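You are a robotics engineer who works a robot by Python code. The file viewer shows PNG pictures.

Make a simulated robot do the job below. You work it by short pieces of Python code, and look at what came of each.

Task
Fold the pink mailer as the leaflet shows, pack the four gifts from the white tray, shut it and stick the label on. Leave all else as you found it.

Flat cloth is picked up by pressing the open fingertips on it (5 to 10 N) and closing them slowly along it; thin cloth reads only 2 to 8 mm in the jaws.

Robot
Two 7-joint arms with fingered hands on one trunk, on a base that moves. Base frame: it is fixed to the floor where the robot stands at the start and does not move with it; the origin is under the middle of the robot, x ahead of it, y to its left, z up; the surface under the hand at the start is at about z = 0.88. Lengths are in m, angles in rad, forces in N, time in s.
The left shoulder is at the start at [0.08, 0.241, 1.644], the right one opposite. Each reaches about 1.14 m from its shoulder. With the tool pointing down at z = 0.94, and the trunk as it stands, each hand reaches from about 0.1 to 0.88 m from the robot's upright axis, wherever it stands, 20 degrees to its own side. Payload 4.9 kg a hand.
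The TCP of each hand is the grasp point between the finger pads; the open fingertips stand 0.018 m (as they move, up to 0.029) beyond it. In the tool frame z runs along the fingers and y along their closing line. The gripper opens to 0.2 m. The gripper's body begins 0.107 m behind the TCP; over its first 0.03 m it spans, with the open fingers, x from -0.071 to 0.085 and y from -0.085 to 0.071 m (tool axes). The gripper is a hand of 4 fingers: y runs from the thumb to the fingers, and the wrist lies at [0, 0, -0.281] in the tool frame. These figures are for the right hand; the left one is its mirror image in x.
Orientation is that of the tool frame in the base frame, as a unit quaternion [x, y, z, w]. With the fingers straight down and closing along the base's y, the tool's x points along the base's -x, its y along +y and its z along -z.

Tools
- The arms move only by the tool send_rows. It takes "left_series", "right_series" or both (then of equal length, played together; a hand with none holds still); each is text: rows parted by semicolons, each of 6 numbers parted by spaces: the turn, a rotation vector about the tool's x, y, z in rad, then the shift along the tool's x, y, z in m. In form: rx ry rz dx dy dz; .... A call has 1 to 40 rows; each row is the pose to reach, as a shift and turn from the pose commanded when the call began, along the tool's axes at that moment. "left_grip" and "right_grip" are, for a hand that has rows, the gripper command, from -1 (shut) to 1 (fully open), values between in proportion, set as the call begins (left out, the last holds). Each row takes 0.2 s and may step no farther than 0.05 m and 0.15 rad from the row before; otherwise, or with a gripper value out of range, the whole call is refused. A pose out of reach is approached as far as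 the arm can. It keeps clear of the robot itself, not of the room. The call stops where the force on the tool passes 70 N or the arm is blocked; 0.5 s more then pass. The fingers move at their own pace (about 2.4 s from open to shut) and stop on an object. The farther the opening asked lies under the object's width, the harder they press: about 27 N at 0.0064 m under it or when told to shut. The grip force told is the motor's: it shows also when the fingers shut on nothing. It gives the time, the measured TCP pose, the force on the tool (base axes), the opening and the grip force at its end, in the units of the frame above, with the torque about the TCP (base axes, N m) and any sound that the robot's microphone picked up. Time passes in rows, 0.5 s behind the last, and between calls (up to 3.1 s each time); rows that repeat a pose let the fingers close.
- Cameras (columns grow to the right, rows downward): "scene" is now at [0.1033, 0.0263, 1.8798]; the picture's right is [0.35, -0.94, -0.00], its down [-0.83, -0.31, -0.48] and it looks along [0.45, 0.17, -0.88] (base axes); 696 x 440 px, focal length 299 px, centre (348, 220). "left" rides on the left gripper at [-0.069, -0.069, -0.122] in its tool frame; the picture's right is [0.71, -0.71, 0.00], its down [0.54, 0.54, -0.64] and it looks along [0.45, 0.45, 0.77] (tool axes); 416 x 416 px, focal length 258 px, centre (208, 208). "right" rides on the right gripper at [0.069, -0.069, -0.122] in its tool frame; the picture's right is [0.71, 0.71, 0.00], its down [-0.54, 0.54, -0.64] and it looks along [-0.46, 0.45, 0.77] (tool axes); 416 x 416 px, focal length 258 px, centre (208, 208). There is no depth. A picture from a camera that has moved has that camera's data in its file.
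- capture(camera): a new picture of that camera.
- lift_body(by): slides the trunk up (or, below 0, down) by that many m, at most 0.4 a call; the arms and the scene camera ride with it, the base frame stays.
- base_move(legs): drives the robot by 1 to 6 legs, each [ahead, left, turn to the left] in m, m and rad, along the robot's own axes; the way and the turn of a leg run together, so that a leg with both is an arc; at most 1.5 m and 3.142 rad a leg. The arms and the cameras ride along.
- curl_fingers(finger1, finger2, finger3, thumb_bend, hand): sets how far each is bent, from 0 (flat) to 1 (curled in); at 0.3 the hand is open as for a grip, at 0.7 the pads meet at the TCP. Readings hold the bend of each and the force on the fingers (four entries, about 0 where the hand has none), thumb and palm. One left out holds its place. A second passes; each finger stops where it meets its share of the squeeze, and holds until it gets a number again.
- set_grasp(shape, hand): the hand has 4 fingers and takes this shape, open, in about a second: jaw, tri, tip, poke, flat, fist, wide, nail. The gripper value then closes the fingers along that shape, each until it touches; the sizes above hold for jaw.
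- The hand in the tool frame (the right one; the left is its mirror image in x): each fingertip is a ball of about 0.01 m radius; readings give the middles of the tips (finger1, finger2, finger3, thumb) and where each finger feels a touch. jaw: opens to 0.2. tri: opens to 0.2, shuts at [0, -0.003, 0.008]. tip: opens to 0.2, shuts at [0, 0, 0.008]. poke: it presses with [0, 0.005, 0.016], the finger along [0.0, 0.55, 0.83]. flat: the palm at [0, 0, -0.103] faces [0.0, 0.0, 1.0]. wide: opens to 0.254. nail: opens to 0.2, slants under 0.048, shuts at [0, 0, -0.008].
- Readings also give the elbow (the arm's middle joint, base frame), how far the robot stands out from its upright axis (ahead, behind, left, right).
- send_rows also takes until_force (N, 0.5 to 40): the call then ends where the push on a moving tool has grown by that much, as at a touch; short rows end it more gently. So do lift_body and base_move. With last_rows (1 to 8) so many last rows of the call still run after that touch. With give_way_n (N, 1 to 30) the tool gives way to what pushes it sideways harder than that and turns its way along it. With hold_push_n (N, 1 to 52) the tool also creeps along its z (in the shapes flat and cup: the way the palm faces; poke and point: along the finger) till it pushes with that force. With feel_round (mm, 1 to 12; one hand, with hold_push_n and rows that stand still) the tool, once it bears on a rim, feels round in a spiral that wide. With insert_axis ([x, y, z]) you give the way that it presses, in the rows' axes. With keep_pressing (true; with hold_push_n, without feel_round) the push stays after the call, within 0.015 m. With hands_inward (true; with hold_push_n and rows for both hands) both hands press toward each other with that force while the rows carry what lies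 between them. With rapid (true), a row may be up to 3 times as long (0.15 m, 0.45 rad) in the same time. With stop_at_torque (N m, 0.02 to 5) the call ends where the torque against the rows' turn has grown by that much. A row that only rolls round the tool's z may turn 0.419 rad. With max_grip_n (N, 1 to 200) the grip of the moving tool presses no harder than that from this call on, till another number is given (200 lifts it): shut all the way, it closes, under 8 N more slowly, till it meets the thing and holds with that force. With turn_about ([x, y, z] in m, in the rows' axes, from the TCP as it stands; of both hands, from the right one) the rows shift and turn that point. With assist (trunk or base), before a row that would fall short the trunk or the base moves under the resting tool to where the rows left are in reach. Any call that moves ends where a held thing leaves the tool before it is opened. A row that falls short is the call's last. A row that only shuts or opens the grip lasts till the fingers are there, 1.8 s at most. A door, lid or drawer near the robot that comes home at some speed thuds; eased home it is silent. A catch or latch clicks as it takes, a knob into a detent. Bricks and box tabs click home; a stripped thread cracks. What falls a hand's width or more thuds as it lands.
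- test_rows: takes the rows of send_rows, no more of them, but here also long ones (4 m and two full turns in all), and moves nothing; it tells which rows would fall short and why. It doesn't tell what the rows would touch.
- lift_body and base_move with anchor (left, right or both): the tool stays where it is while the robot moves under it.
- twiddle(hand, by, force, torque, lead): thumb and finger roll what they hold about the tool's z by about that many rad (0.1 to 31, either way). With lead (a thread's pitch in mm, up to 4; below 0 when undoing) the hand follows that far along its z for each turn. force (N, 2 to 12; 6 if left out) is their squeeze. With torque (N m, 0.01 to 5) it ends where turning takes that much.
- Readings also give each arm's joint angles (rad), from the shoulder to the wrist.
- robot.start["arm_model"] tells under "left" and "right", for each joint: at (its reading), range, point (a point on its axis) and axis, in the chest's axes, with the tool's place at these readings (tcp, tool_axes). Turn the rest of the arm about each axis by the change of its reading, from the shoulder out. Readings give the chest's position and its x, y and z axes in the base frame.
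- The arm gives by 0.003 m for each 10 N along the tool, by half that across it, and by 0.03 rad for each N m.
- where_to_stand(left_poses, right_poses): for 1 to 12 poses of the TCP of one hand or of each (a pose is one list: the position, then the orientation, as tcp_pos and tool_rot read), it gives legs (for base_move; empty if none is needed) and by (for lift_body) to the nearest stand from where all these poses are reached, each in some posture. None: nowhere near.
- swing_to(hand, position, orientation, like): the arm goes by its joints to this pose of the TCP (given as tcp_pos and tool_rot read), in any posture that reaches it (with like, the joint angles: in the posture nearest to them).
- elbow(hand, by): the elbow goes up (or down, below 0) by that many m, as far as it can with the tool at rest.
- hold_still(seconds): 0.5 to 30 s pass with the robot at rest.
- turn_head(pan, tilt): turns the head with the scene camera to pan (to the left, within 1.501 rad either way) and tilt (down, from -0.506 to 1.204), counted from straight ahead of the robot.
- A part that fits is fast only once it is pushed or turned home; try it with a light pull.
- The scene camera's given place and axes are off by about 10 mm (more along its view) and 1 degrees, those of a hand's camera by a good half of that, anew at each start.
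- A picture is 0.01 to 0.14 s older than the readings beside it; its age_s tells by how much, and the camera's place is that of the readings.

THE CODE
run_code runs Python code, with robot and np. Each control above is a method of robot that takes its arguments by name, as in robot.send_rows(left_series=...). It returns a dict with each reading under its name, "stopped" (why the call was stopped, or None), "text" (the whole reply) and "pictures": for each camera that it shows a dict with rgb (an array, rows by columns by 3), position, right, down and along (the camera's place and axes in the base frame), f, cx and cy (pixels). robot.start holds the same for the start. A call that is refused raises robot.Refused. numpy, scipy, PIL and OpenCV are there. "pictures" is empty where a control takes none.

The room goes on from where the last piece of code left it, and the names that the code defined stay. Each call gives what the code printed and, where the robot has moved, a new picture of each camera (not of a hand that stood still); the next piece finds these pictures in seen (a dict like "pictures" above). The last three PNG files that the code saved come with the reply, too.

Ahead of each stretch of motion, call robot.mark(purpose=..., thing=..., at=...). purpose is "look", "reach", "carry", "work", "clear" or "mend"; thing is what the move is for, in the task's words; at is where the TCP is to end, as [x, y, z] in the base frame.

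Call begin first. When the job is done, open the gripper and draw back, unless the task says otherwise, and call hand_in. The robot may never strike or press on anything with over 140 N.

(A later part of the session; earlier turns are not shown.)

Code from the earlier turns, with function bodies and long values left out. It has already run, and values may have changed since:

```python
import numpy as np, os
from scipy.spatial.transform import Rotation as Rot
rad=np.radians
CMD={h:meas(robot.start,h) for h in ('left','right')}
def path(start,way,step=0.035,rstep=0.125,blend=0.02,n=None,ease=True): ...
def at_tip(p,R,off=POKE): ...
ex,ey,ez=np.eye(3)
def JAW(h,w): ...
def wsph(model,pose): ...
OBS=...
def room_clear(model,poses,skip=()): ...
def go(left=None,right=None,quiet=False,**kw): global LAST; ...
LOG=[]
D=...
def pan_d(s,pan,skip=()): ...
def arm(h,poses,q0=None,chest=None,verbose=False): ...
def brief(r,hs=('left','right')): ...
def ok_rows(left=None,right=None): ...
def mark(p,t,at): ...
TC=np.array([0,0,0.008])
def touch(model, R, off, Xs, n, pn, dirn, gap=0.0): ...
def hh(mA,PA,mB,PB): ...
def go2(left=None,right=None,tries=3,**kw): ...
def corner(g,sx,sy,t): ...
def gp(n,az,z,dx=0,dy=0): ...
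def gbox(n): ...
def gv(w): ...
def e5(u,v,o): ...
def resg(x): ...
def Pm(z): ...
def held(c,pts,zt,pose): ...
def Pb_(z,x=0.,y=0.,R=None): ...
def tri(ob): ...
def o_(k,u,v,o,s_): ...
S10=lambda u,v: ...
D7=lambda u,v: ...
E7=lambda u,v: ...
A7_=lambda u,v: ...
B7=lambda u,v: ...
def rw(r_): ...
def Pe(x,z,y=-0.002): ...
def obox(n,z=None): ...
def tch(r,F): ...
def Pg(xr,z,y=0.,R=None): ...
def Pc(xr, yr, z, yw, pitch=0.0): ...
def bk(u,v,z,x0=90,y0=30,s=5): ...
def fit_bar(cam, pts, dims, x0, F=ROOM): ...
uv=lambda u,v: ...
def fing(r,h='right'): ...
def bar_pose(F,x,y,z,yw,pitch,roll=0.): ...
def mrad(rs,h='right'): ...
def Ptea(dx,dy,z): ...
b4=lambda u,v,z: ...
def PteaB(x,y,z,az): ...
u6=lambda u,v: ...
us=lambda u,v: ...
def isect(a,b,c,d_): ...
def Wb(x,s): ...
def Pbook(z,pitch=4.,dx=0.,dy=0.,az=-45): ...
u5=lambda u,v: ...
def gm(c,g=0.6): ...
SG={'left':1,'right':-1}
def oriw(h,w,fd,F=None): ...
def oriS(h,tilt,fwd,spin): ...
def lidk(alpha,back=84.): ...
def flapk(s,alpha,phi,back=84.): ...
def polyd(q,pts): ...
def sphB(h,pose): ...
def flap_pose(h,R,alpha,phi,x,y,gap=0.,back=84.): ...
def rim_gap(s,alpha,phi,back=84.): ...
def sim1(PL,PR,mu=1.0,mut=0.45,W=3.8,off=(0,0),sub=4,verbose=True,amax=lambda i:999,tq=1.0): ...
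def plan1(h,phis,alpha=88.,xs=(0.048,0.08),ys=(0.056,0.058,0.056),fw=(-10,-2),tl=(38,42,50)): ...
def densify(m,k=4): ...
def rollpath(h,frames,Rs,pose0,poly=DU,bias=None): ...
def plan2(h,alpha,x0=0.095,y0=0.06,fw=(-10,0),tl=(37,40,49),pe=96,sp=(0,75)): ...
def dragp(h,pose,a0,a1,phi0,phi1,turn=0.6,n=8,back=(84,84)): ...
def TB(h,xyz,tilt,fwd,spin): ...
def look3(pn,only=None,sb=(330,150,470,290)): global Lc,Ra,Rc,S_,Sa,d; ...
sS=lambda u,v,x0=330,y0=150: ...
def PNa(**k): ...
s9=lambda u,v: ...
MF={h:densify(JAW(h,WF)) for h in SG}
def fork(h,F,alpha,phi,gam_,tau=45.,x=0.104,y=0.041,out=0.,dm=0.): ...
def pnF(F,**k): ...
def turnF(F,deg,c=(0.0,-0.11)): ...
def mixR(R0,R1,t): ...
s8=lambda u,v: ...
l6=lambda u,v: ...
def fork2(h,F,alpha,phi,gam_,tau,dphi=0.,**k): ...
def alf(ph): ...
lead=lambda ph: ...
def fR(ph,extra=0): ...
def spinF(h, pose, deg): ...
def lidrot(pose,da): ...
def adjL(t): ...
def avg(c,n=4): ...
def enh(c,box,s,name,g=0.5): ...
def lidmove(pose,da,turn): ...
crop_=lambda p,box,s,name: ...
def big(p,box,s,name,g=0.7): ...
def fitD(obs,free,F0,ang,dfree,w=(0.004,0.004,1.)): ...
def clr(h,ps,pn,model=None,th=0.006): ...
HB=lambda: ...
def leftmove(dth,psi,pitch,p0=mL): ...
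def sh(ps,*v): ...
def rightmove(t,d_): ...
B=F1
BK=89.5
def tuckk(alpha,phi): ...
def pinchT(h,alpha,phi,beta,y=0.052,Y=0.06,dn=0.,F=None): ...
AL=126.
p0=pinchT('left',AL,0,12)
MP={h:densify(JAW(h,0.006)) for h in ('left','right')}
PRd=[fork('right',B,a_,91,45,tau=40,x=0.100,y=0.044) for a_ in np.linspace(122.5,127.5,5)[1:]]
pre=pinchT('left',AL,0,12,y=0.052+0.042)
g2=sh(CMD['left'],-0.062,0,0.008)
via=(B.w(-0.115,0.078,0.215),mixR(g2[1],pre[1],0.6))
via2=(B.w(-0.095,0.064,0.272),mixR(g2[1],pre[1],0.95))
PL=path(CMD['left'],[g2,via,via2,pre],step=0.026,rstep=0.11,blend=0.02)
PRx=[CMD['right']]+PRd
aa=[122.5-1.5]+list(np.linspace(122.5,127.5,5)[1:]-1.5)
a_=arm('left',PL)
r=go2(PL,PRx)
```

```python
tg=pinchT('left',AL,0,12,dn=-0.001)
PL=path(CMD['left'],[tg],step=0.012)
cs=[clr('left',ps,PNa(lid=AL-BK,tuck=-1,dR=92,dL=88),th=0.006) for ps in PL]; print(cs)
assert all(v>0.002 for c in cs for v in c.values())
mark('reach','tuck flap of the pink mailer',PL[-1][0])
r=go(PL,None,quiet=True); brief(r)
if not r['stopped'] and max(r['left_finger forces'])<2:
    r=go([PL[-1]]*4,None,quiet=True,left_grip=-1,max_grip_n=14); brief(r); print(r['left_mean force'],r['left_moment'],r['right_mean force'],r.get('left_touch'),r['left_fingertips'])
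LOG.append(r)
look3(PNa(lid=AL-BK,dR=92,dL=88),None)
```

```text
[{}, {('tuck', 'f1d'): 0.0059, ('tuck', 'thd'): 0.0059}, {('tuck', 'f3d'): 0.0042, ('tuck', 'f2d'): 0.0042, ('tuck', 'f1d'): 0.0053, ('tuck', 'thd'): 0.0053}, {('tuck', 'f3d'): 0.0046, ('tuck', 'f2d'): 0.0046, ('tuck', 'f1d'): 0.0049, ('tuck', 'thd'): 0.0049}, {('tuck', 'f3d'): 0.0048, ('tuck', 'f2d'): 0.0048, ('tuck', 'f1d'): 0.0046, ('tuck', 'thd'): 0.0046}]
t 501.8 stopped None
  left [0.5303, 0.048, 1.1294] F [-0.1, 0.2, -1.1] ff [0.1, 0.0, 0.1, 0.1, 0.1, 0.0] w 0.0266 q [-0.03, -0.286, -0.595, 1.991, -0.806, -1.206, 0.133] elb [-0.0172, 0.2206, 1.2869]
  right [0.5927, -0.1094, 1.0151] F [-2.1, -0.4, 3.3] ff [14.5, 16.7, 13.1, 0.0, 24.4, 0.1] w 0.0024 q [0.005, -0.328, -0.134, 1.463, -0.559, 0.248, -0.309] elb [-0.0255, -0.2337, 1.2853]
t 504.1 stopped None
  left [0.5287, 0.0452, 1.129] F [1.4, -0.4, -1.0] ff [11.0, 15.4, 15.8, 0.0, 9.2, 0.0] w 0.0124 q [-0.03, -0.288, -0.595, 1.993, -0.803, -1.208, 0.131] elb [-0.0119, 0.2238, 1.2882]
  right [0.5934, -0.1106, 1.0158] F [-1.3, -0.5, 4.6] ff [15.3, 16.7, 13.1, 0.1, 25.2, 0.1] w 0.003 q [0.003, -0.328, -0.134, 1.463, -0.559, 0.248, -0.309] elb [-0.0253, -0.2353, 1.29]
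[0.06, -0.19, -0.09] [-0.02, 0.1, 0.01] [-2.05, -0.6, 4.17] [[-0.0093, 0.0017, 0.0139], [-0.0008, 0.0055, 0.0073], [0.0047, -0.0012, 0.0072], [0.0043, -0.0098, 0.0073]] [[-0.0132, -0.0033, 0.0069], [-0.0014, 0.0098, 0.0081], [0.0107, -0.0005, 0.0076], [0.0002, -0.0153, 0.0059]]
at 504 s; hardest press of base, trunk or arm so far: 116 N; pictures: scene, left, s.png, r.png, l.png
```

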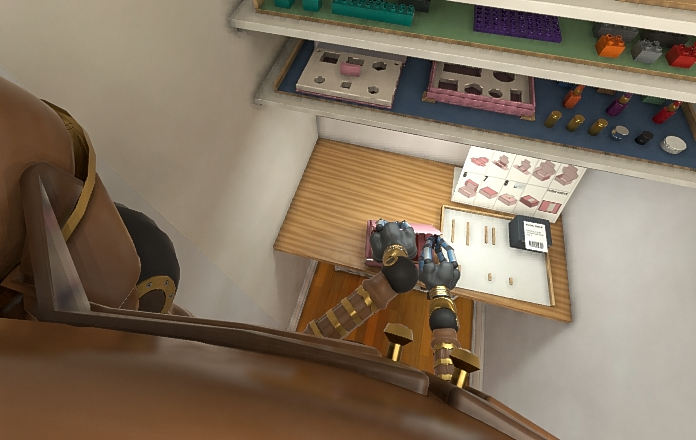

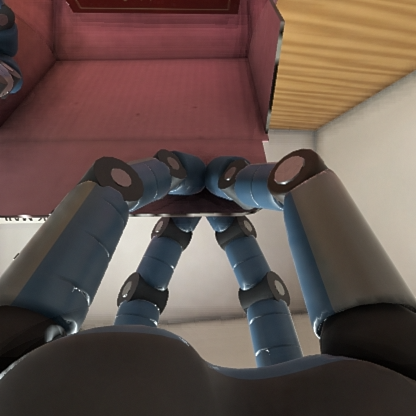

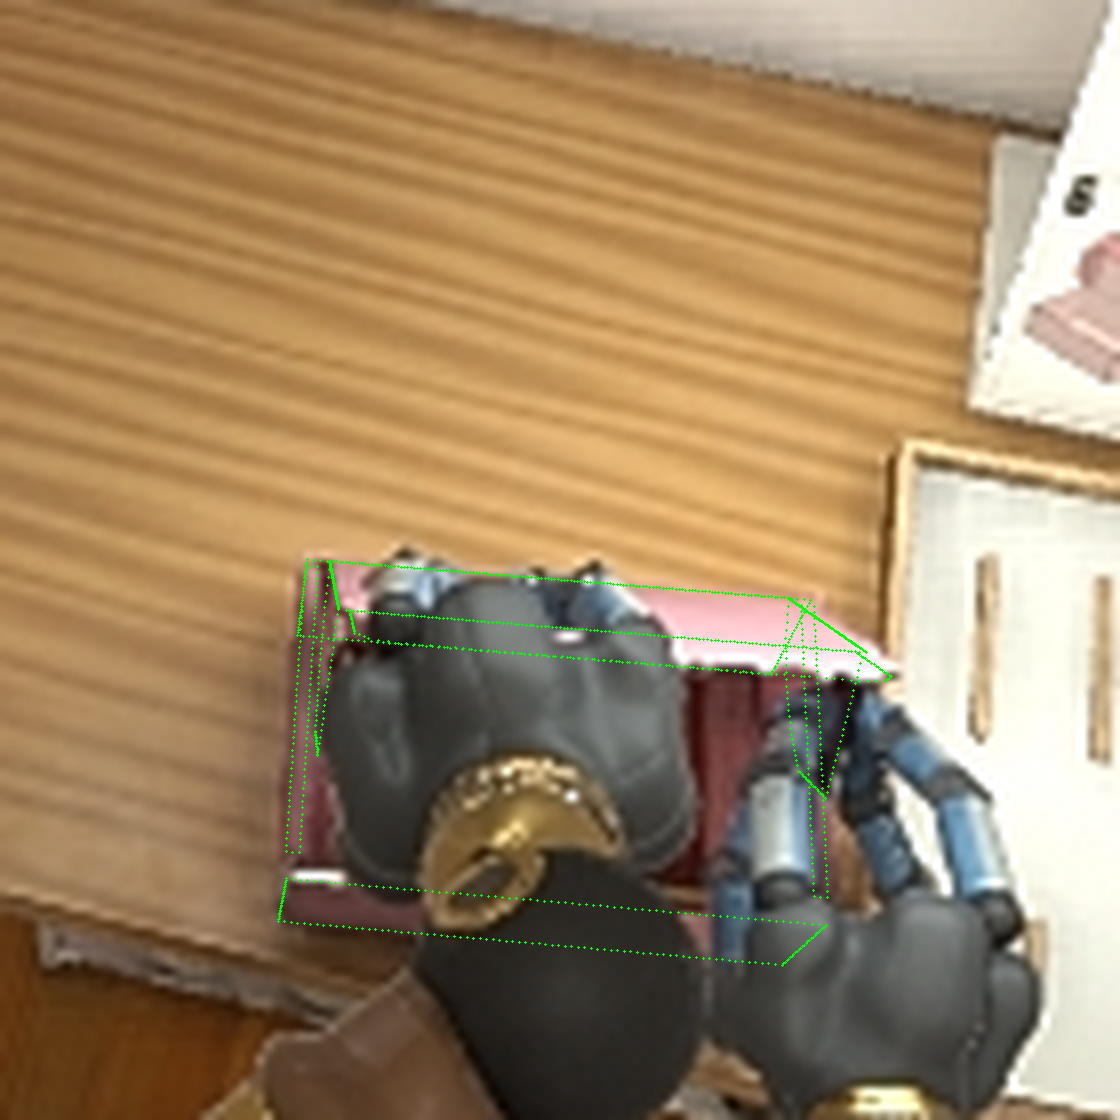

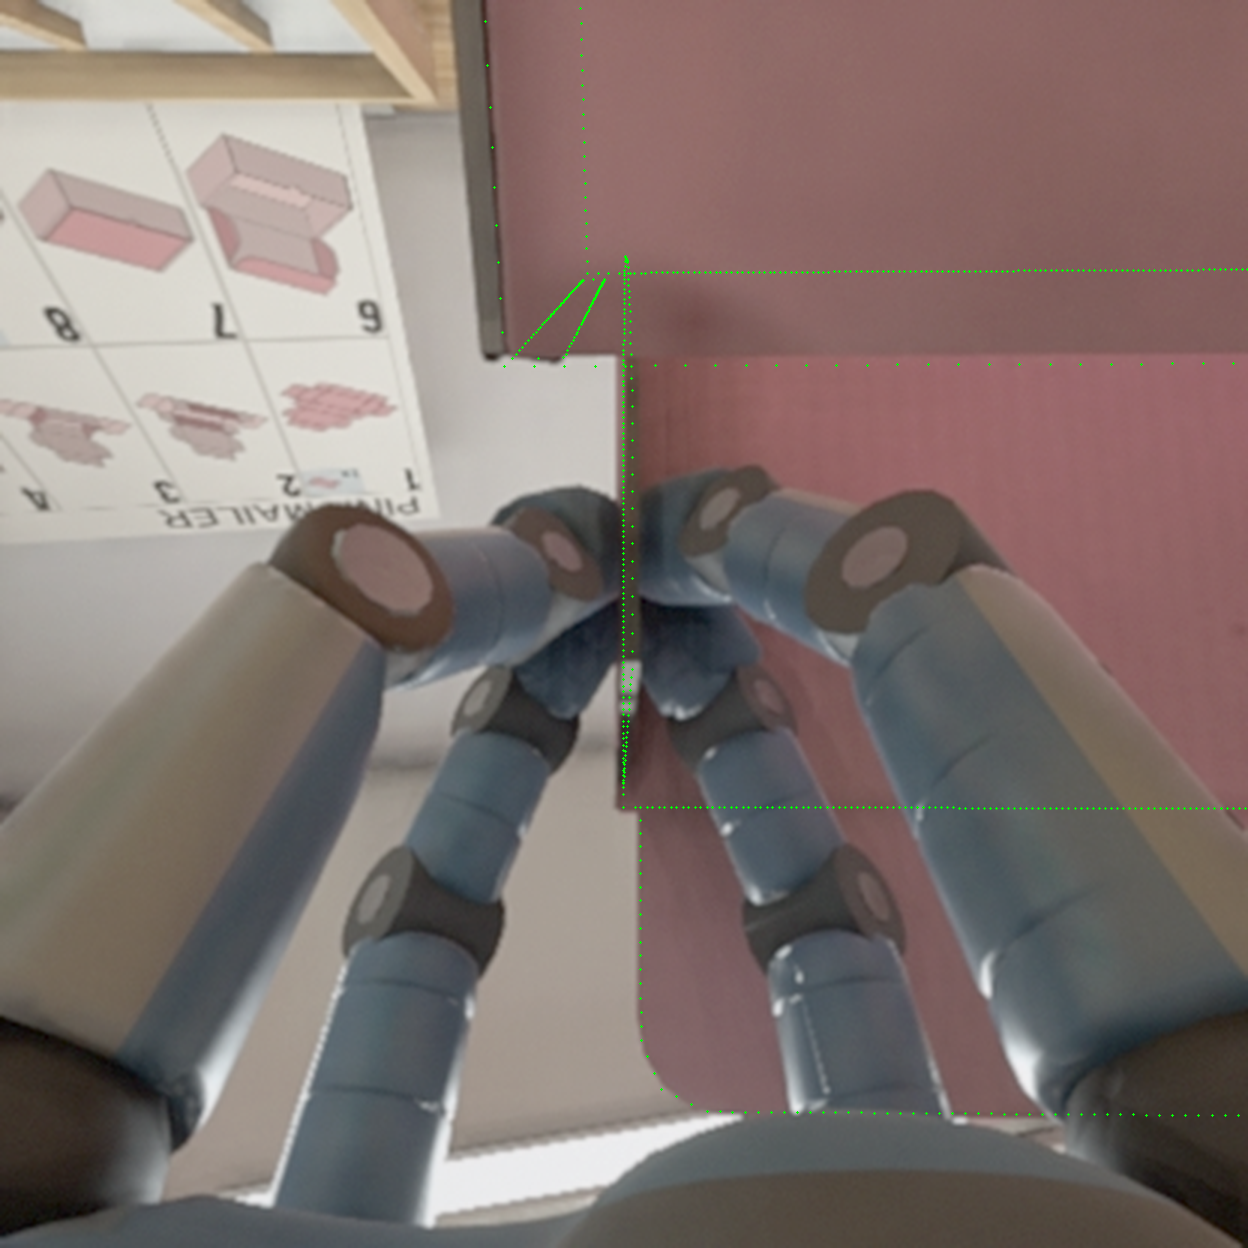

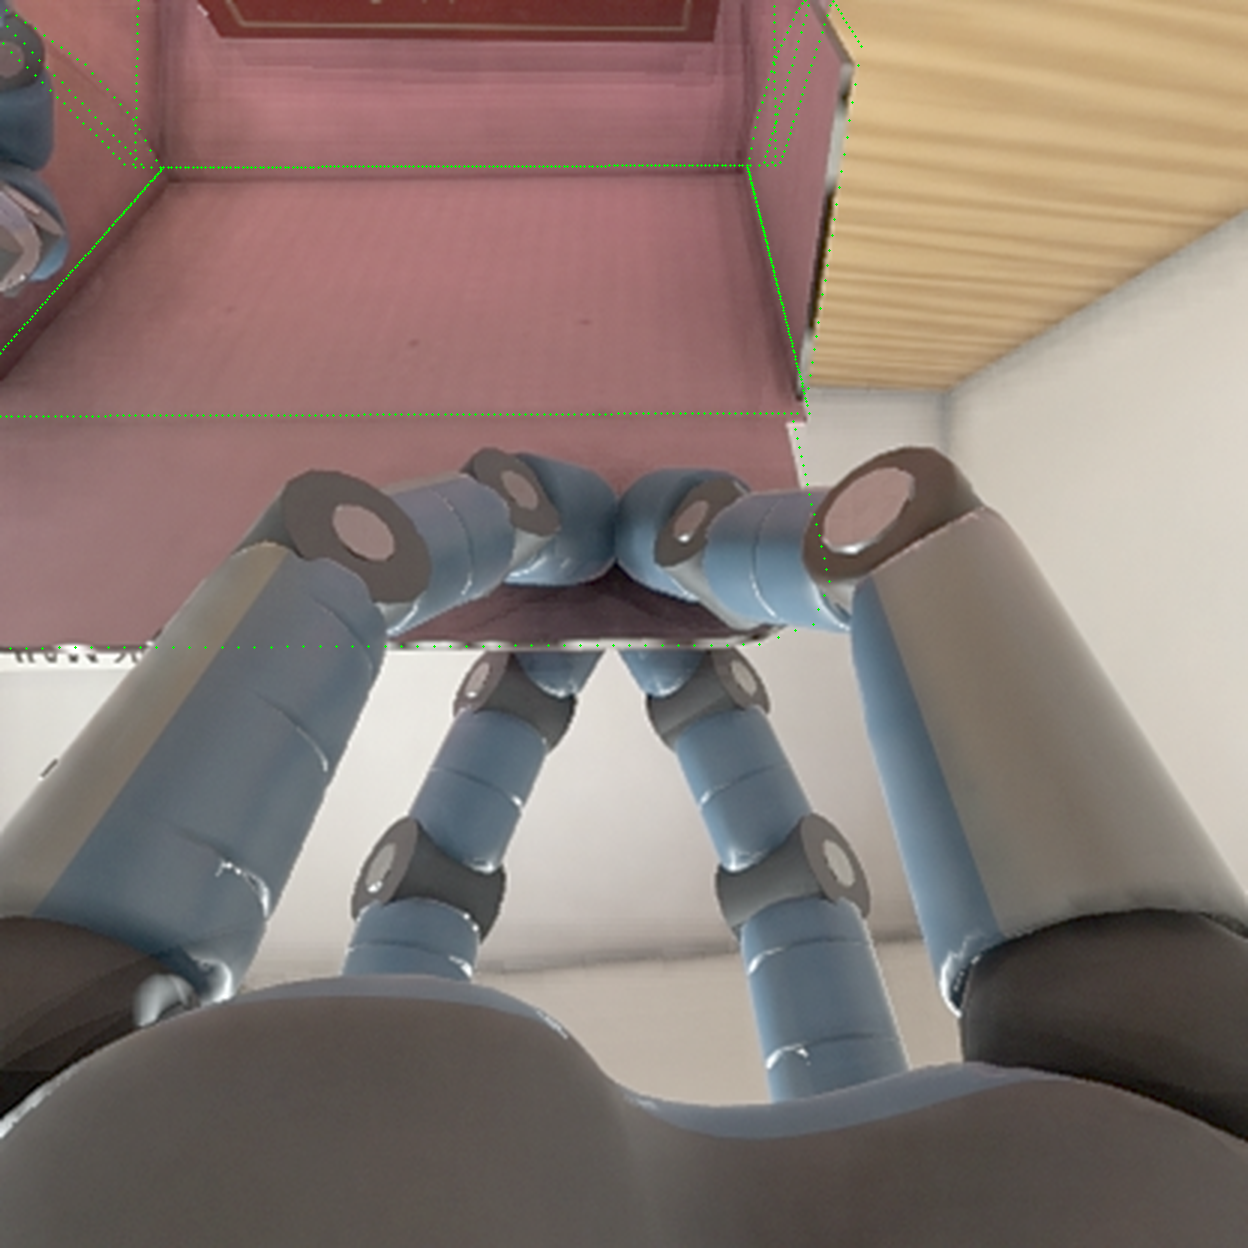

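```python
PHS=[0,10,20,30,45,60,72,80]; BES=[12,21,24,22,15,6,-2,-8]
bet=lambda p: float(np.interp(p,PHS,BES))
phs=[1.5,4.5,8,12,16.5,21,26,30]
PL=[pinchT('left',AL,p,bet(p),dn=-0.001) for p in phs]
a_=arm('left',PL); print(a_,hh(MP['left'],PL,MP['right'],[CMD['right']])); assert a_['wall']>0.02 and ok_rows(PL)
mark('work','tuck flap of the pink mailer',PL[-1][0])
r=go(PL,None,quiet=True); brief(r); print(r['left_moment'],r['right_moment'],r.get('right_mean force'),r.get('left_touch')); LOG.append(r)
look3(PNa(lid=AL-BK,dR=92,dL=88,tuck=30),None)
```

```text
{'margin': (0.6, 4, 0), 'err': np.float64(0.0), 'wall': np.float64(0.099), 'furn': np.float64(0.28), 'q': array([-0.25, -0.29, -0.53,  1.49, -1.85, -1.1 ,  1.14])} (0.043, 'body', 'body', 7)
t 506.2 stopped None
  left [0.5108, 0.041, 1.1049] F [-0.1, -0.5, -1.1] ff [20.8, 17.6, 19.5, 0.0, 7.0, 0.1] w 0.0118 q [-0.209, -0.304, -0.552, 1.508, -1.857, -1.079, 1.114] elb [-0.0205, 0.2436, 1.2846]
  right [0.5941, -0.1103, 1.0143] F [0.1, 0.2, 1.6] ff [14.2, 15.8, 13.6, 0.1, 23.9, 0.1] w 0.0024 q [0.005, -0.326, -0.136, 1.459, -0.559, 0.248, -0.311] elb [-0.0248, -0.2338, 1.2852]
[0.0, 0.36, -0.03] [-0.08, -0.04, 0.02] None [[-0.0108, 0.0026, 0.0175], [0.0005, 0.0068, 0.0072], [0.0072, -0.0005, 0.0064], [0.0033, -0.0115, 0.0131]]
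at 506 s; hardest press of base, trunk or arm so far: 116 N; pictures: scene, left, s.png, r.png, l.png
```

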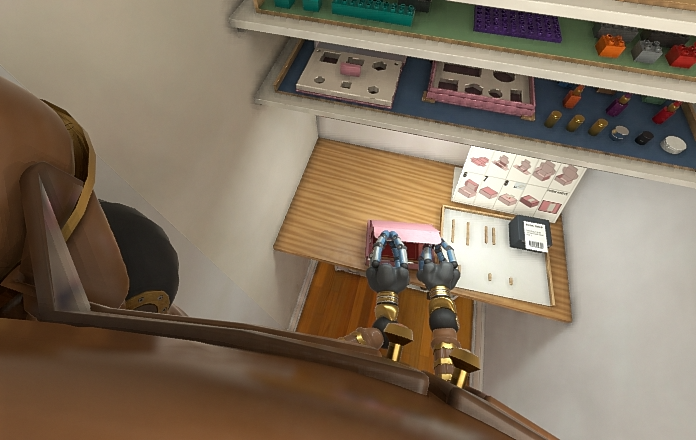

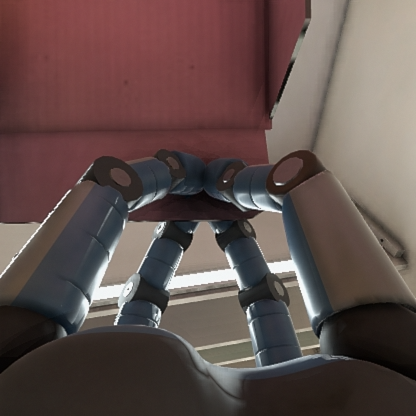

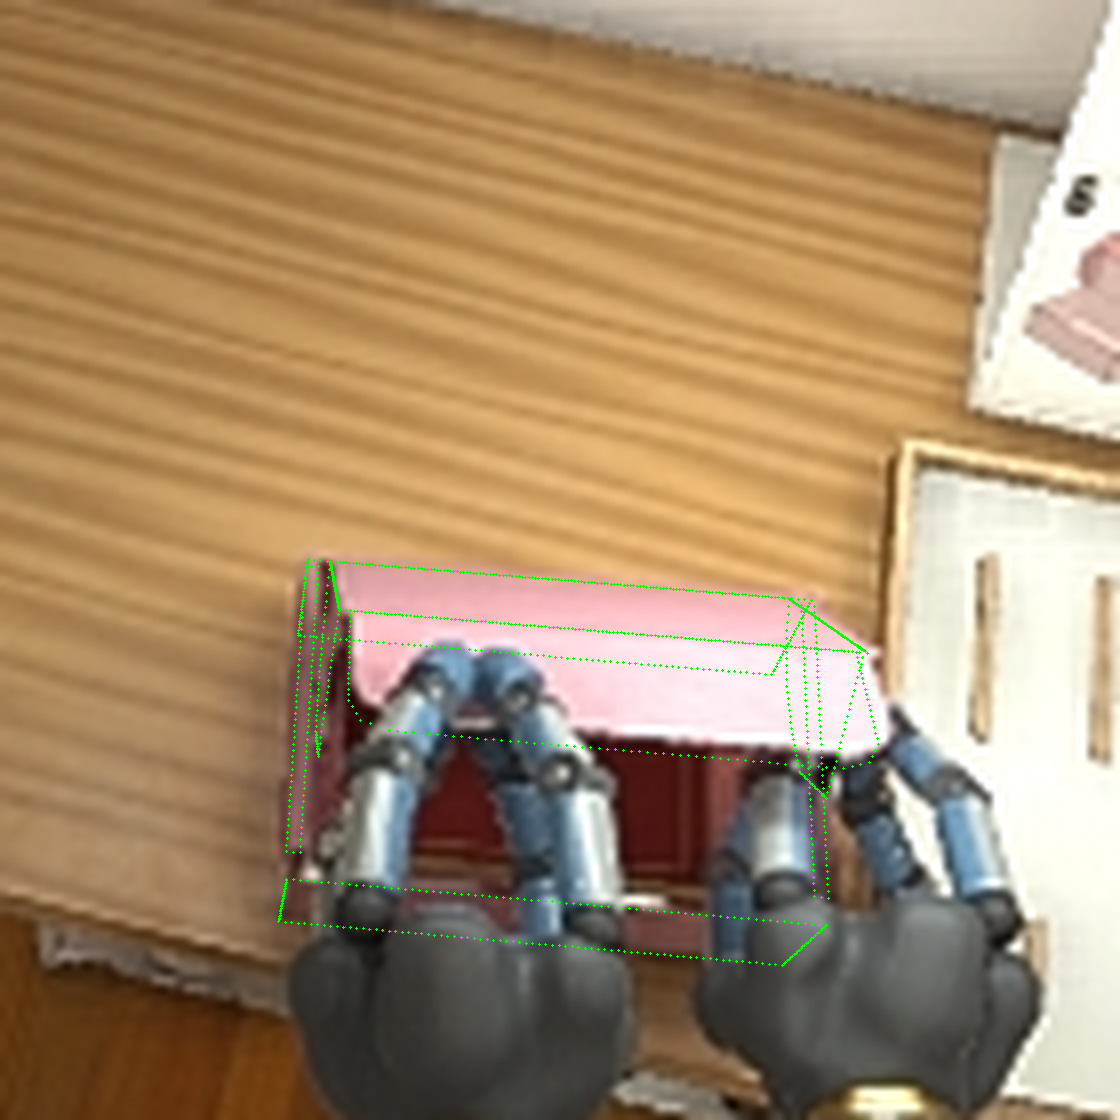

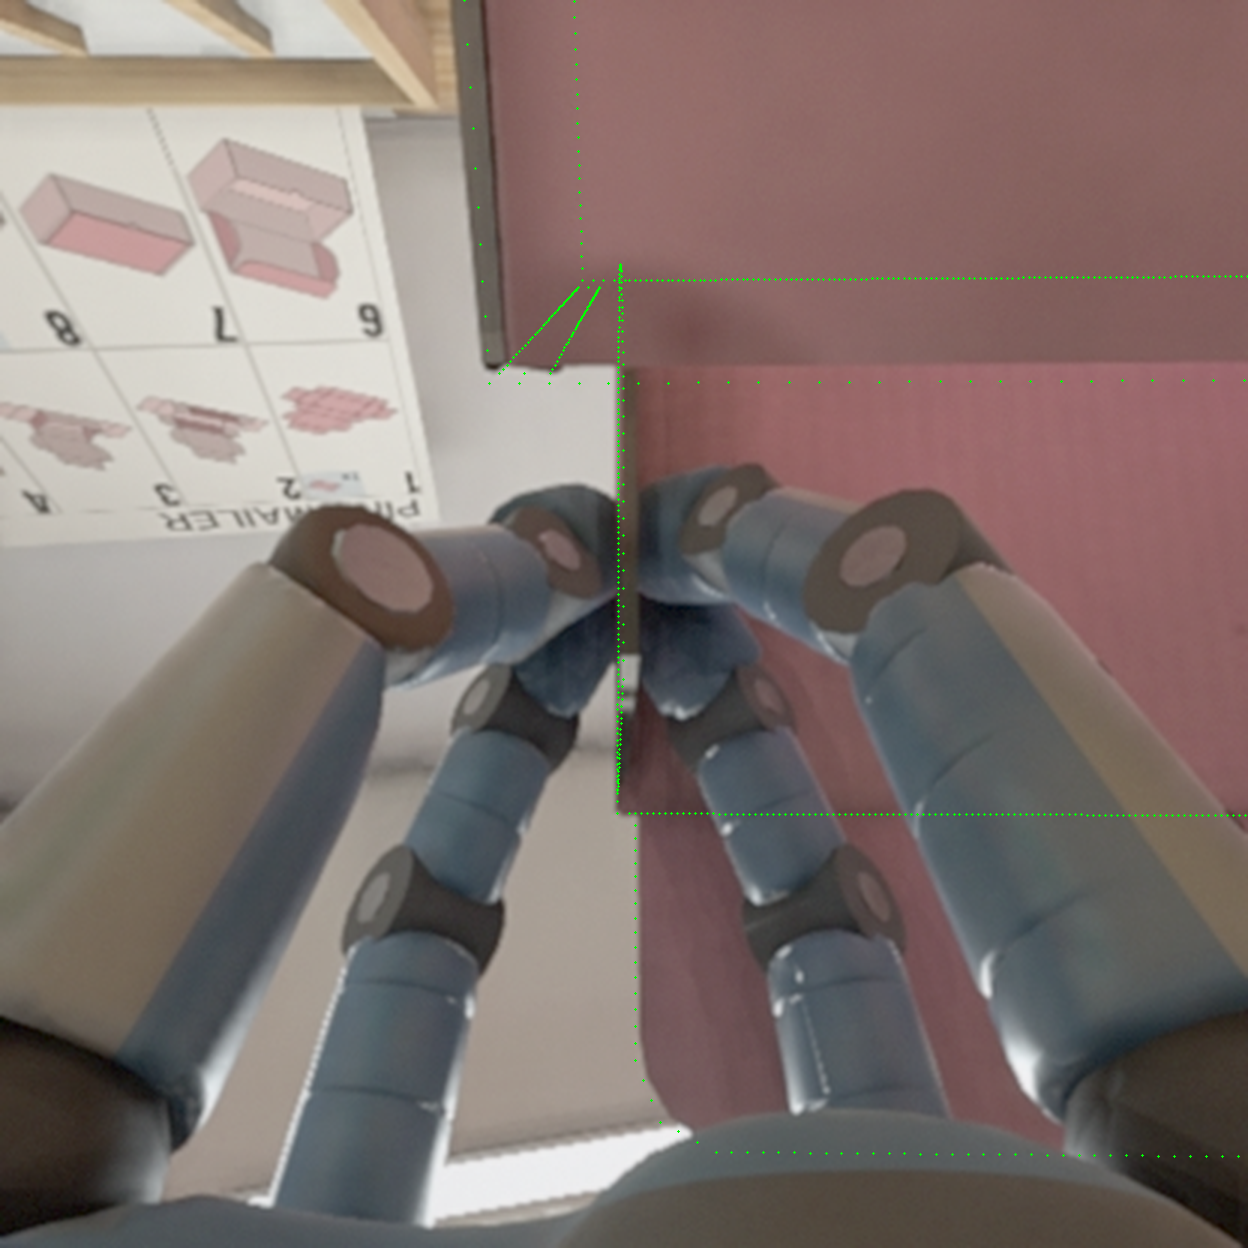

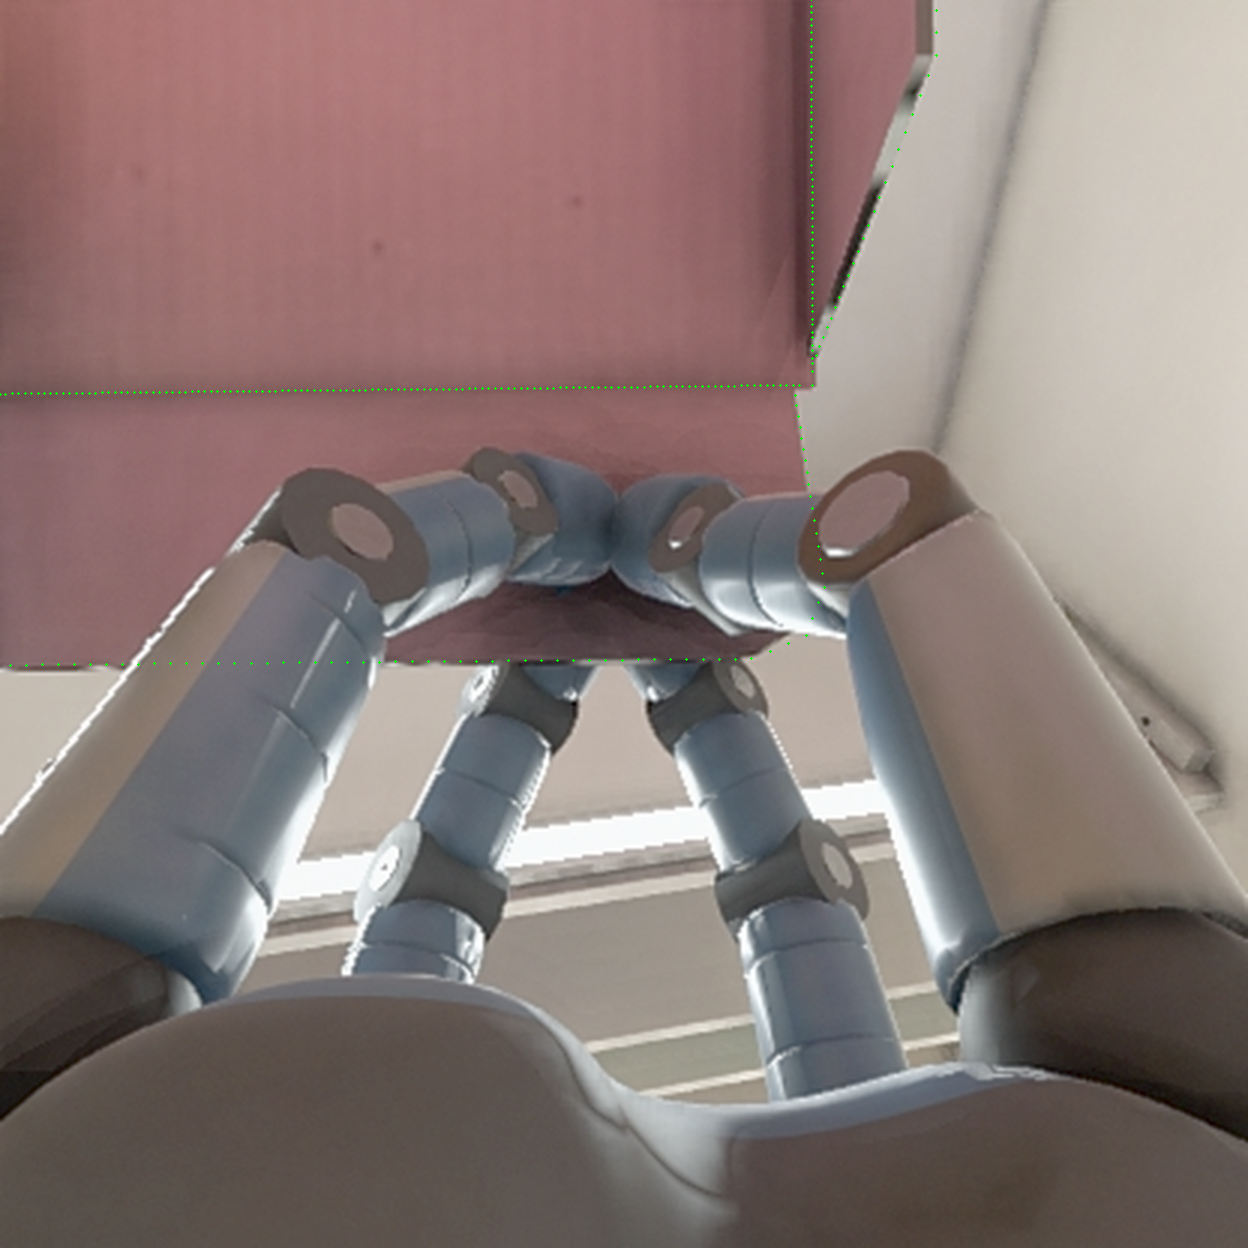

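```python
W3=0.03; M3={h:densify(JAW(h,W3)) for h in ('left','right')}
def oriV(pitch,lean,spin=0):
    # right hand: wrist at 'pitch' above the front direction, leaning to the right; camera toward the front
    Rm=Rot.from_rotvec([rad(lean),0,0]).as_matrix()@Rot.from_rotvec([0,rad(pitch),0]).as_matrix()
    w=Rm@np.array([-1,0,0.]); dn_=Rm@np.array([0,0,-1.]); yy=Rm@ey; s=rad(45+spin)
    return oriw('right',w,np.cos(s)*dn_+np.sin(s)*yy)
def lidpose(alpha,R,x=0.075,Y=0.04,gap=0.,phi=72):
    Hh,u,n=lidk(alpha); pn=PNa(lid=alpha-BK,tuck=phi); X0=B.w(*(Hh+u*x+ey*Y-n*0.06))
    X=touch(M3['right'],R,TC,X0,'lid',pn,B.R@n,gap); return at_tip(X,R,TC)
pL72=pinchT('left',AL,72,-2,dn=-0.001)
for pitch,lean,spin in ((90,0,0),(90,20,0),(100,20,0),(100,30,0),(95,15,0),(100,20,-90),(100,20,-45)):
    R=oriV(pitch,lean,spin); ps=lidpose(AL,R,x=0.06)
    pre=(ps[0]+B.R@np.array([0,-0.2,0.08]),mixR(CMD['right'][1],R,0.6))
    P_=path(CMD['right'],[pre,ps]); a_=arm('right',P_)
    print(pitch,lean,spin,B.b(ps[0]).round(3),clr('right',ps,PNa(lid=AL-BK,tuck=72),M3['right'],th=0.006),hh(MP['left'],[pL72],M3['right'],[ps])[:3],room_clear(M3['right'],[ps]),a_)
```

```text
90 0 0 [0.062 0.04  0.151] {('lid', 'thm'): 0.0001, ('lid', 'f1m'): 0.0001, ('lid', 'f1d'): 0.0002, ('lid', 'thd'): 0.0002} (0.059, 'f2m', 'cam') {'shelf': (0.025, 'wrist', 0)} {'margin': (0.4, 6, 13), 'err': np.float64(0.0002), 'wall': np.float64(0.311), 'furn': np.float64(0.018), 'q': array([-0.81,  0.46,  0.52,  1.19, -0.22, -1.6 , -0.72])}
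90 20 0 [0.068 0.037 0.155] {('lid', 'thm'): 0.0, ('lid', 'thd'): 0.0005} (0.068, 'f3d', 'f1p') {'shelf': (0.038, 'wrist', 0)} {'margin': (0.39, 6, 13), 'err': np.float64(0.0002), 'wall': np.float64(0.255), 'furn': np.float64(0.018), 'q': array([-0.92,  0.56,  1.01,  1.19, -0.13, -1.61, -1.05])}
100 20 0 [0.065 0.037 0.152] {('lid', 'thm'): 0.0006, ('lid', 'thd'): 0.0001} (0.072, 'f1d', 'f1m') {} {'margin': (0.32, 6, 13), 'err': np.float64(0.0002), 'wall': np.float64(0.256), 'furn': np.float64(-0.002), 'q': array([-0.77,  0.67,  0.93,  0.96, -0.23, -1.68, -1.06])}
100 30 0 [0.068 0.036 0.153] {('lid', 'thm'): 0.0, ('lid', 'thd'): 0.0004} (0.075, 'f1d', 'f1m') {} {'margin': (0.03, 1, 6), 'err': np.float64(0.1696), 'wall': np.float64(0.17), 'furn': np.float64(0.038), 'q': array([-0.7 ,  0.7 ,  1.01,  0.88, -0.16, -1.69, -1.17])}
95 15 0 [0.065 0.038 0.152] {('lid', 'thm'): 0.0001, ('lid', 'f1d'): 0.0059, ('lid', 'thd'): 0.0003} (0.068, 'f3d', 'f1p') {'shelf': (0.034, 'wrist', 0)} {'margin': (0.36, 6, 13), 'err': np.float64(0.0002), 'wall': np.float64(0.273), 'furn': np.float64(0.005), 'q': array([-0.84,  0.58,  0.86,  1.1 , -0.19, -1.65, -0.97])}
100 20 -90 [0.065 0.037 0.152] {('lid', 'f1m'): 0.0006, ('lid', 'f1d'): 0.0001} (0.072, 'f1d', 'f2m') {} {'margin': (0.03, 1, 5), 'err': np.float64(0.1484), 'wall': np.float64(0.087), 'furn': np.float64(0.026), 'q': array([-0.79,  0.68,  0.98,  0.96, -0.27, -1.67, -2.65])}
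100 20 -45 [0.067 0.037 0.153] {('lid', 'f1m'): 0.0, ('lid', 'f1d'): 0.0003} (0.062, 'f1d', 'f1m') {} {'margin': (0.03, 1, 4), 'err': np.float64(0.1466), 'wall': np.float64(0.097), 'furn': np.float64(0.023), 'q': array([-0.79,  0.7 ,  1.02,  0.95, -0.3 , -1.67, -1.87])}
at 506 s; hardest press of base, trunk or arm so far: 116 N; pictures: none, as the robot has not moved
```

```python
print(OBS['shelf'])
pL75=pinchT('left',AL,75,1,dn=-0.001)
print(arm('left',[pinchT('left',AL,p,b,dn=-0.001) for p,b in ((45,16),(60,8),(75,1))]))
for x_,pitch,lean,spin in ((0.075,90,10,0),(0.075,90,20,10),(0.09,90,10,0),(0.09,90,20,10),(0.09,95,20,10),(0.09,85,20,10),(0.10,90,20,10),(0.10,95,15,10)):
    R=oriV(pitch,lean,spin); ps=lidpose(AL,R,x=x_,phi=75)
    pre=(ps[0]+B.R@np.array([-0.06,-0.16,0.08]),mixR(CMD['right'][1],R,0.6))
    a_=arm('right',path(CMD['right'],[pre,ps])); a2=arm('right',[ps],q0=a_['q'])
    s=wsph(M3['right'],ps); pn=PNa(lid=AL-BK,tuck=75); d_=pan_d(s,{'lid':pn['lid']}); i=d_.argmin(); M=pn['lid'][1]
    print(x_,pitch,lean,spin,B.b(ps[0]).round(3),'contact',((s[i,:3]-M[:3,3])@M[:3,:3]).round(3),clr('right',ps,pn,M3['right'],th=0.006),hh(MP['left'],[pL75],M3['right'],[ps])[:3],room_clear(M3['right'],[ps]),a_['margin'],a2['furn'],a2['q'])
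```

```text
([0.18, -1, 0.51], [0.7, 1, 0.56])
{'margin': (0.33, 6, 2), 'err': np.float64(0.0002), 'wall': np.float64(0.103), 'furn': np.float64(0.18), 'q': array([-0.41,  0.07, -0.68,  0.71, -1.95, -1.68,  1.61])}
0.075 90 10 0 [0.056 0.039 0.165] contact [ 0.104  0.006 -0.013] {('lid', 'thm'): 0.0, ('lid', 'f1d'): 0.0053, ('lid', 'thd'): 0.0004} (0.058, 'thd', 'f1m') {'shelf': (0.016, 'wrist', 0)} (0.36, 6, 12) 0.013 [-0.82  0.44  0.62  1.27 -0.07 -1.65 -0.82]
0.075 90 20 10 [0.061 0.037 0.169] contact [ 0.104  0.01  -0.013] {('lid', 'thm'): 0.0, ('lid', 'thd'): 0.0006} (0.069, 'f1d', 'thm') {'shelf': (0.024, 'wrist', 0)} (0.35, 6, 13) 0.021 [-0.81  0.46  0.74  1.25  0.04 -1.66 -0.75]
0.09 90 10 0 [0.047 0.039 0.178] contact [ 0.119  0.006 -0.013] {('lid', 'thm'): 0.0, ('lid', 'f1d'): 0.0053, ('lid', 'thd'): 0.0004} (0.053, 'thd', 'f1m') {'shelf': (0.006, 'wrist', 0)} (0.32, 6, 12) 0.003 [-0.84  0.42  0.62  1.34 -0.06 -1.69 -0.81]
0.09 90 20 10 [0.052 0.037 0.181] contact [ 0.119  0.01  -0.013] {('lid', 'thm'): 0.0, ('lid', 'thd'): 0.0006} (0.062, 'f1d', 'thm') {'shelf': (0.012, 'wrist', 0)} (0.31, 6, 13) 0.009 [-0.83  0.44  0.74  1.31  0.06 -1.7  -0.73]
0.09 95 20 10 [0.05  0.037 0.179] contact [ 0.12   0.009 -0.013] {('lid', 'thm'): 0.0, ('lid', 'thd'): 0.0005} (0.062, 'f1d', 'thm') {'shelf': (0.015, 'wrist', 0)} (0.26, 6, 13) 0.012 [-0.78  0.5   0.72  1.22  0.01 -1.75 -0.76]
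0.09 85 20 10 [0.054 0.037 0.183] contact [ 0.118  0.011 -0.013] {('lid', 'thp'): 0.0036, ('lid', 'thm'): 0.0, ('lid', 'thd'): 0.0008, ('tuck', 'thp'): 0.0036, ('tuck', 'thm'): 0.0032} (0.062, 'f1d', 'thm') {'shelf': (0.018, 'wrist', 0)} (0.37, 6, 12) 0.015 [-0.86  0.38  0.74  1.39  0.1  -1.64 -0.7 ]
0.1 90 20 10 [0.046 0.037 0.189] contact [ 0.129  0.01  -0.013] {('lid', 'thm'): 0.0, ('lid', 'thd'): 0.0006, ('tuck', 'thm'): 0.0043} (0.058, 'f1d', 'thm') {'shelf': (0.005, 'wrist', 0)} (0.28, 6, 13) 0.002 [-0.84  0.42  0.73  1.35  0.07 -1.72 -0.72]
0.1 95 15 10 [0.043 0.038 0.186] contact [ 0.132  0.01  -0.013] {('lid', 'thm'): 0.0, ('lid', 'thd'): 0.0004, ('tuck', 'thm'): 0.0049} (0.057, 'f1d', 'thm') {'shelf': (-0.0, 'wrist', 0)} (0.24, 6, 13) -0.003 [-0.76  0.46  0.6   1.28  0.   -1.77 -0.67]
at 506 s; hardest press of base, trunk or arm so far: 116 N; pictures: none, as the robot has not moved
```

```python
RL=oriV(92,27,12); cp=lidpose(AL,RL,x=0.052,Y=0.035,phi=75,gap=0.012)
s=wsph(M3['right'],cp); pn=PNa(lid=AL-BK,tuck=75); d_=pan_d(s,{'lid':pn['lid']}); i=d_.argmin(); M=pn['lid'][1]; print('contact',((s[i,:3]-M[:3,3])@M[:3,:3]).round(3),M3['right'][1][i],B.b(cp[0]).round(3))
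c0=CMD['right']; w1=(c0[0]-c0[1][:,2]*0.06,c0[1])
W=[w1,at_tip(B.w(-0.125,-0.125,0.185),oriV(35,6,2),TC),at_tip(B.w(-0.09,-0.11,0.245),oriV(58,18,6),TC),at_tip(B.w(0.03,-0.04,0.235),oriV(84,27,11),TC),cp]
PR=[c0,c0]+path(c0,W,step=0.034,rstep=0.12,blend=0.025)
PHS=[30,45,60,75]; BES=[22,16,9,2]
n=len(PR); phs=30+45*(lambda t:t*t*(3-2*t))(np.clip((np.arange(n)-1)/12,0,1))
PL=[pinchT('left',AL,p,bet(p),dn=-0.001) for p in phs]
for k in range(n):
    pn=PNa(lid=AL-BK,tuck=phs[k],dR=90); c=clr('right',PR[k],pn,M3['right'],th=0.015); print(k,round(phs[k]),B.b(PR[k][0]).round(3),min(c.items(),key=lambda kv:kv[1]) if c else '',hh(MP['left'],PL[k:k+1],M3['right'],PR[k:k+1])[:3])
aR=arm('right',PR); aL=arm('left',PL); print(aR,aL,room_clear(M3['right'],PR),room_clear(MP['left'],PL),ok_rows(PL,PR))
```

```text
contact [ 0.079  0.004 -0.025] thm [0.086 0.031 0.158]
0 30 [-0.027 -0.107  0.134] (('dR', 'thd'), 0.0049) (0.043, 'body', 'body')
1 30 [-0.027 -0.107  0.134] (('dR', 'thd'), 0.0049) (0.043, 'body', 'body')
2 31 [-0.044 -0.106  0.137] (('dR', 'thd'), 0.005) (0.037, 'body', 'body')
3 33 [-0.076 -0.107  0.145]  (0.032, 'body', 'body')
4 37 [-0.098 -0.111  0.158]  (0.037, 'body', 'body')
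5 42 [-0.111 -0.117  0.171]  (0.045, 'body', 'body')
6 47 [-0.124 -0.122  0.183]  (0.057, 'body', 'f1p')
7 52 [-0.127 -0.124  0.197]  (0.06, 'body', 'f1p')
8 58 [-0.118 -0.121  0.212]  (0.069, 'body', 'f1p')
9 63 [-0.109 -0.117  0.227]  (0.087, 'kn', 'f1p')
10 68 [-0.1   -0.114  0.242]  (0.096, 'f2p', 'f1m')
11 72 [-0.082 -0.105  0.25 ]  (0.098, 'f2m', 'f1m')
12 74 [-0.053 -0.089  0.248]  (0.088, 'f2m', 'f1m')
13 75 [-0.023 -0.073  0.246]  (0.084, 'f2m', 'f1m')
14 75 [ 0.006 -0.057  0.244]  (0.089, 'f2m', 'f1m')
15 75 [ 0.032 -0.038  0.235]  (0.093, 'f2d', 'f1m')
16 75 [ 0.048 -0.018  0.214] (('lid', 'thm'), 0.0121) (0.085, 'f2d', 'f1m')
17 75 [0.063 0.002 0.191] (('lid', 'thm'), 0.0121) (0.085, 'f1d', 'f1m')
18 75 [0.078 0.021 0.169] (('lid', 'thm'), 0.0121) (0.091, 'f1d', 'f1m')
19 75 [0.086 0.031 0.158] (('lid', 'thm'), 0.0121) (0.093, 'f1d', 'thm')
{'margin': (0.17, 6, 15), 'err': np.float64(0.0001), 'wall': np.float64(0.19), 'furn': np.float64(-0.009), 'q': array([-0.74,  0.6 ,  0.89,  1.04, -0.01, -1.63, -0.87])} {'margin': (0.3, 6, 19), 'err': np.float64(0.0), 'wall': np.float64(0.101), 'furn': np.float64(0.176), 'q': array([-0.41,  0.09, -0.72,  0.67, -1.92, -1.71,  1.63])} {'shelf': (-0.006, 'wrist', 15)} {'table': (0.039, 'cam', 19)} True
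at 506 s; hardest press of base, trunk or arm so far: 116 N; pictures: scene
```

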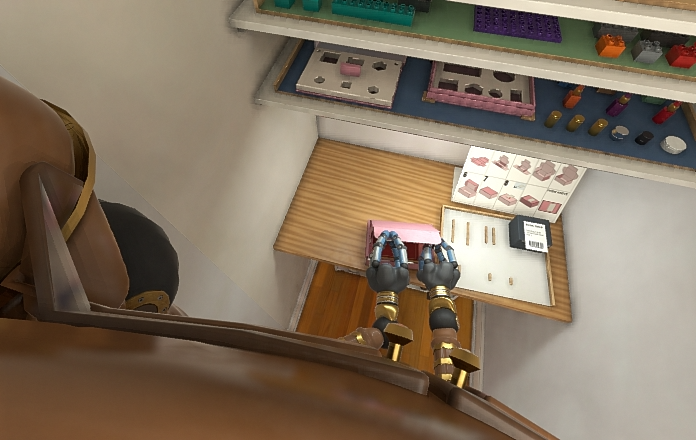

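```python
RL=oriV(90,32,14); cp=lidpose(AL,RL,x=0.048,Y=0.035,phi=75,gap=0.012)
s=wsph(M3['right'],cp); pn=PNa(lid=AL-BK,tuck=75); d_=pan_d(s,{'lid':pn['lid']}); i=d_.argmin(); M=pn['lid'][1]; print('contact',((s[i,:3]-M[:3,3])@M[:3,:3]).round(3),M3['right'][1][i],B.b(cp[0]).round(3))
w1=(c0[0]-c0[1][:,2]*0.058,c0[1])
W=[w1,at_tip(B.w(-0.075,-0.165,0.15),oriV(28,16,2),TC),at_tip(B.w(0.02,-0.18,0.17),oriV(62,42,8),TC),at_tip(B.w(0.088,-0.11,0.165),oriV(82,40,12),TC),cp]
PR=[c0,c0]+path(c0,W,step=0.034,rstep=0.12,blend=0.025)
n=len(PR); phs=30+45*(lambda t:t*t*(3-2*t))(np.clip((np.arange(n)-2)/12,0,1))
PL=[pinchT('left',AL,p,bet(p),dn=-0.001) for p in phs]
worst=9
for k in range(n):
    pn=PNa(lid=AL-BK,tuck=phs[k],dR=90); c=clr('right',PR[k],pn,M3['right'],th=0.02); print(k,round(phs[k]),B.b(PR[k][0]).round(3),min(c.items(),key=lambda kv:kv[1]) if c else '',hh(MP['left'],PL[k:k+1],M3['right'],PR[k:k+1])[:3])
aR=arm('right',PR); aL=arm('left',PL); print(aR,aL,room_clear(M3['right'],PR),room_clear(MP['left'],PL),ok_rows(PL,PR))
```

```text
contact [ 0.074  0.006 -0.025] thm [0.09  0.031 0.156]
0 30 [-0.027 -0.107  0.134] (('dR', 'thd'), 0.0049) (0.043, 'body', 'body')
1 30 [-0.027 -0.107  0.134] (('dR', 'thd'), 0.0049) (0.043, 'body', 'body')
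2 30 [-0.044 -0.106  0.137] (('dR', 'thd'), 0.005) (0.038, 'body', 'body')
3 31 [-0.076 -0.108  0.145] (('dR', 'f1d'), 0.0185) (0.036, 'body', 'body')
4 33 [-0.083 -0.125  0.149]  (0.055, 'body', 'body')
5 37 [-0.083 -0.142  0.151] (('tuck', 'f2m'), 0.0195) (0.075, 'body', 'body')
6 42 [-0.082 -0.159  0.153]  (0.097, 'body', 'body')
7 47 [-0.073 -0.168  0.156]  (0.112, 'body', 'f1p')
8 52 [-0.059 -0.17   0.159]  (0.124, 'body', 'f1p')
9 58 [-0.044 -0.173  0.162]  (0.138, 'body', 'f1p')
10 63 [-0.03  -0.176  0.165]  (0.149, 'f2p', 'f1p')
11 68 [-0.015 -0.179  0.168]  (0.16, 'f2m', 'f1p')
12 72 [-0.001 -0.181  0.172]  (0.17, 'f1m', 'f1m')
13 74 [ 0.015 -0.182  0.174]  (0.178, 'f1m', 'f1m')
14 75 [ 0.037 -0.164  0.174]  (0.172, 'f1m', 'f1m')
15 75 [ 0.06  -0.141  0.173]  (0.165, 'f1m', 'f1m')
16 75 [ 0.081 -0.117  0.171]  (0.161, 'f1m', 'f1m')
17 75 [ 0.088 -0.085  0.168] (('lid', 'thm'), 0.0127) (0.143, 'f1d', 'f1m')
18 75 [ 0.088 -0.052  0.164] (('lid', 'thp'), 0.0113) (0.123, 'f1d', 'f1m')
19 75 [ 0.089 -0.019  0.161] (('lid', 'thm'), 0.0122) (0.109, 'f1d', 'f1m')
20 75 [0.09  0.014 0.158] (('lid', 'thm'), 0.0121) (0.1, 'f2m', 'cam')
21 75 [0.09  0.031 0.156] (('lid', 'thm'), 0.0121) (0.093, 'f2m', 'cam')
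{'margin': (0.03, 1, 10), 'err': np.float64(0.1585), 'wall': np.float64(0.043), 'furn': np.float64(0.047), 'q': array([-0.76,  0.64,  1.05,  1.02, -0.04, -1.62, -0.94])} {'margin': (0.3, 6, 21), 'err': np.float64(0.0), 'wall': np.float64(0.101), 'furn': np.float64(0.176), 'q': array([-0.41,  0.09, -0.72,  0.67, -1.92, -1.71,  1.63])} {} {'table': (0.039, 'cam', 21)} True
at 506 s; hardest press of base, trunk or arm so far: 116 N; pictures: scene
```

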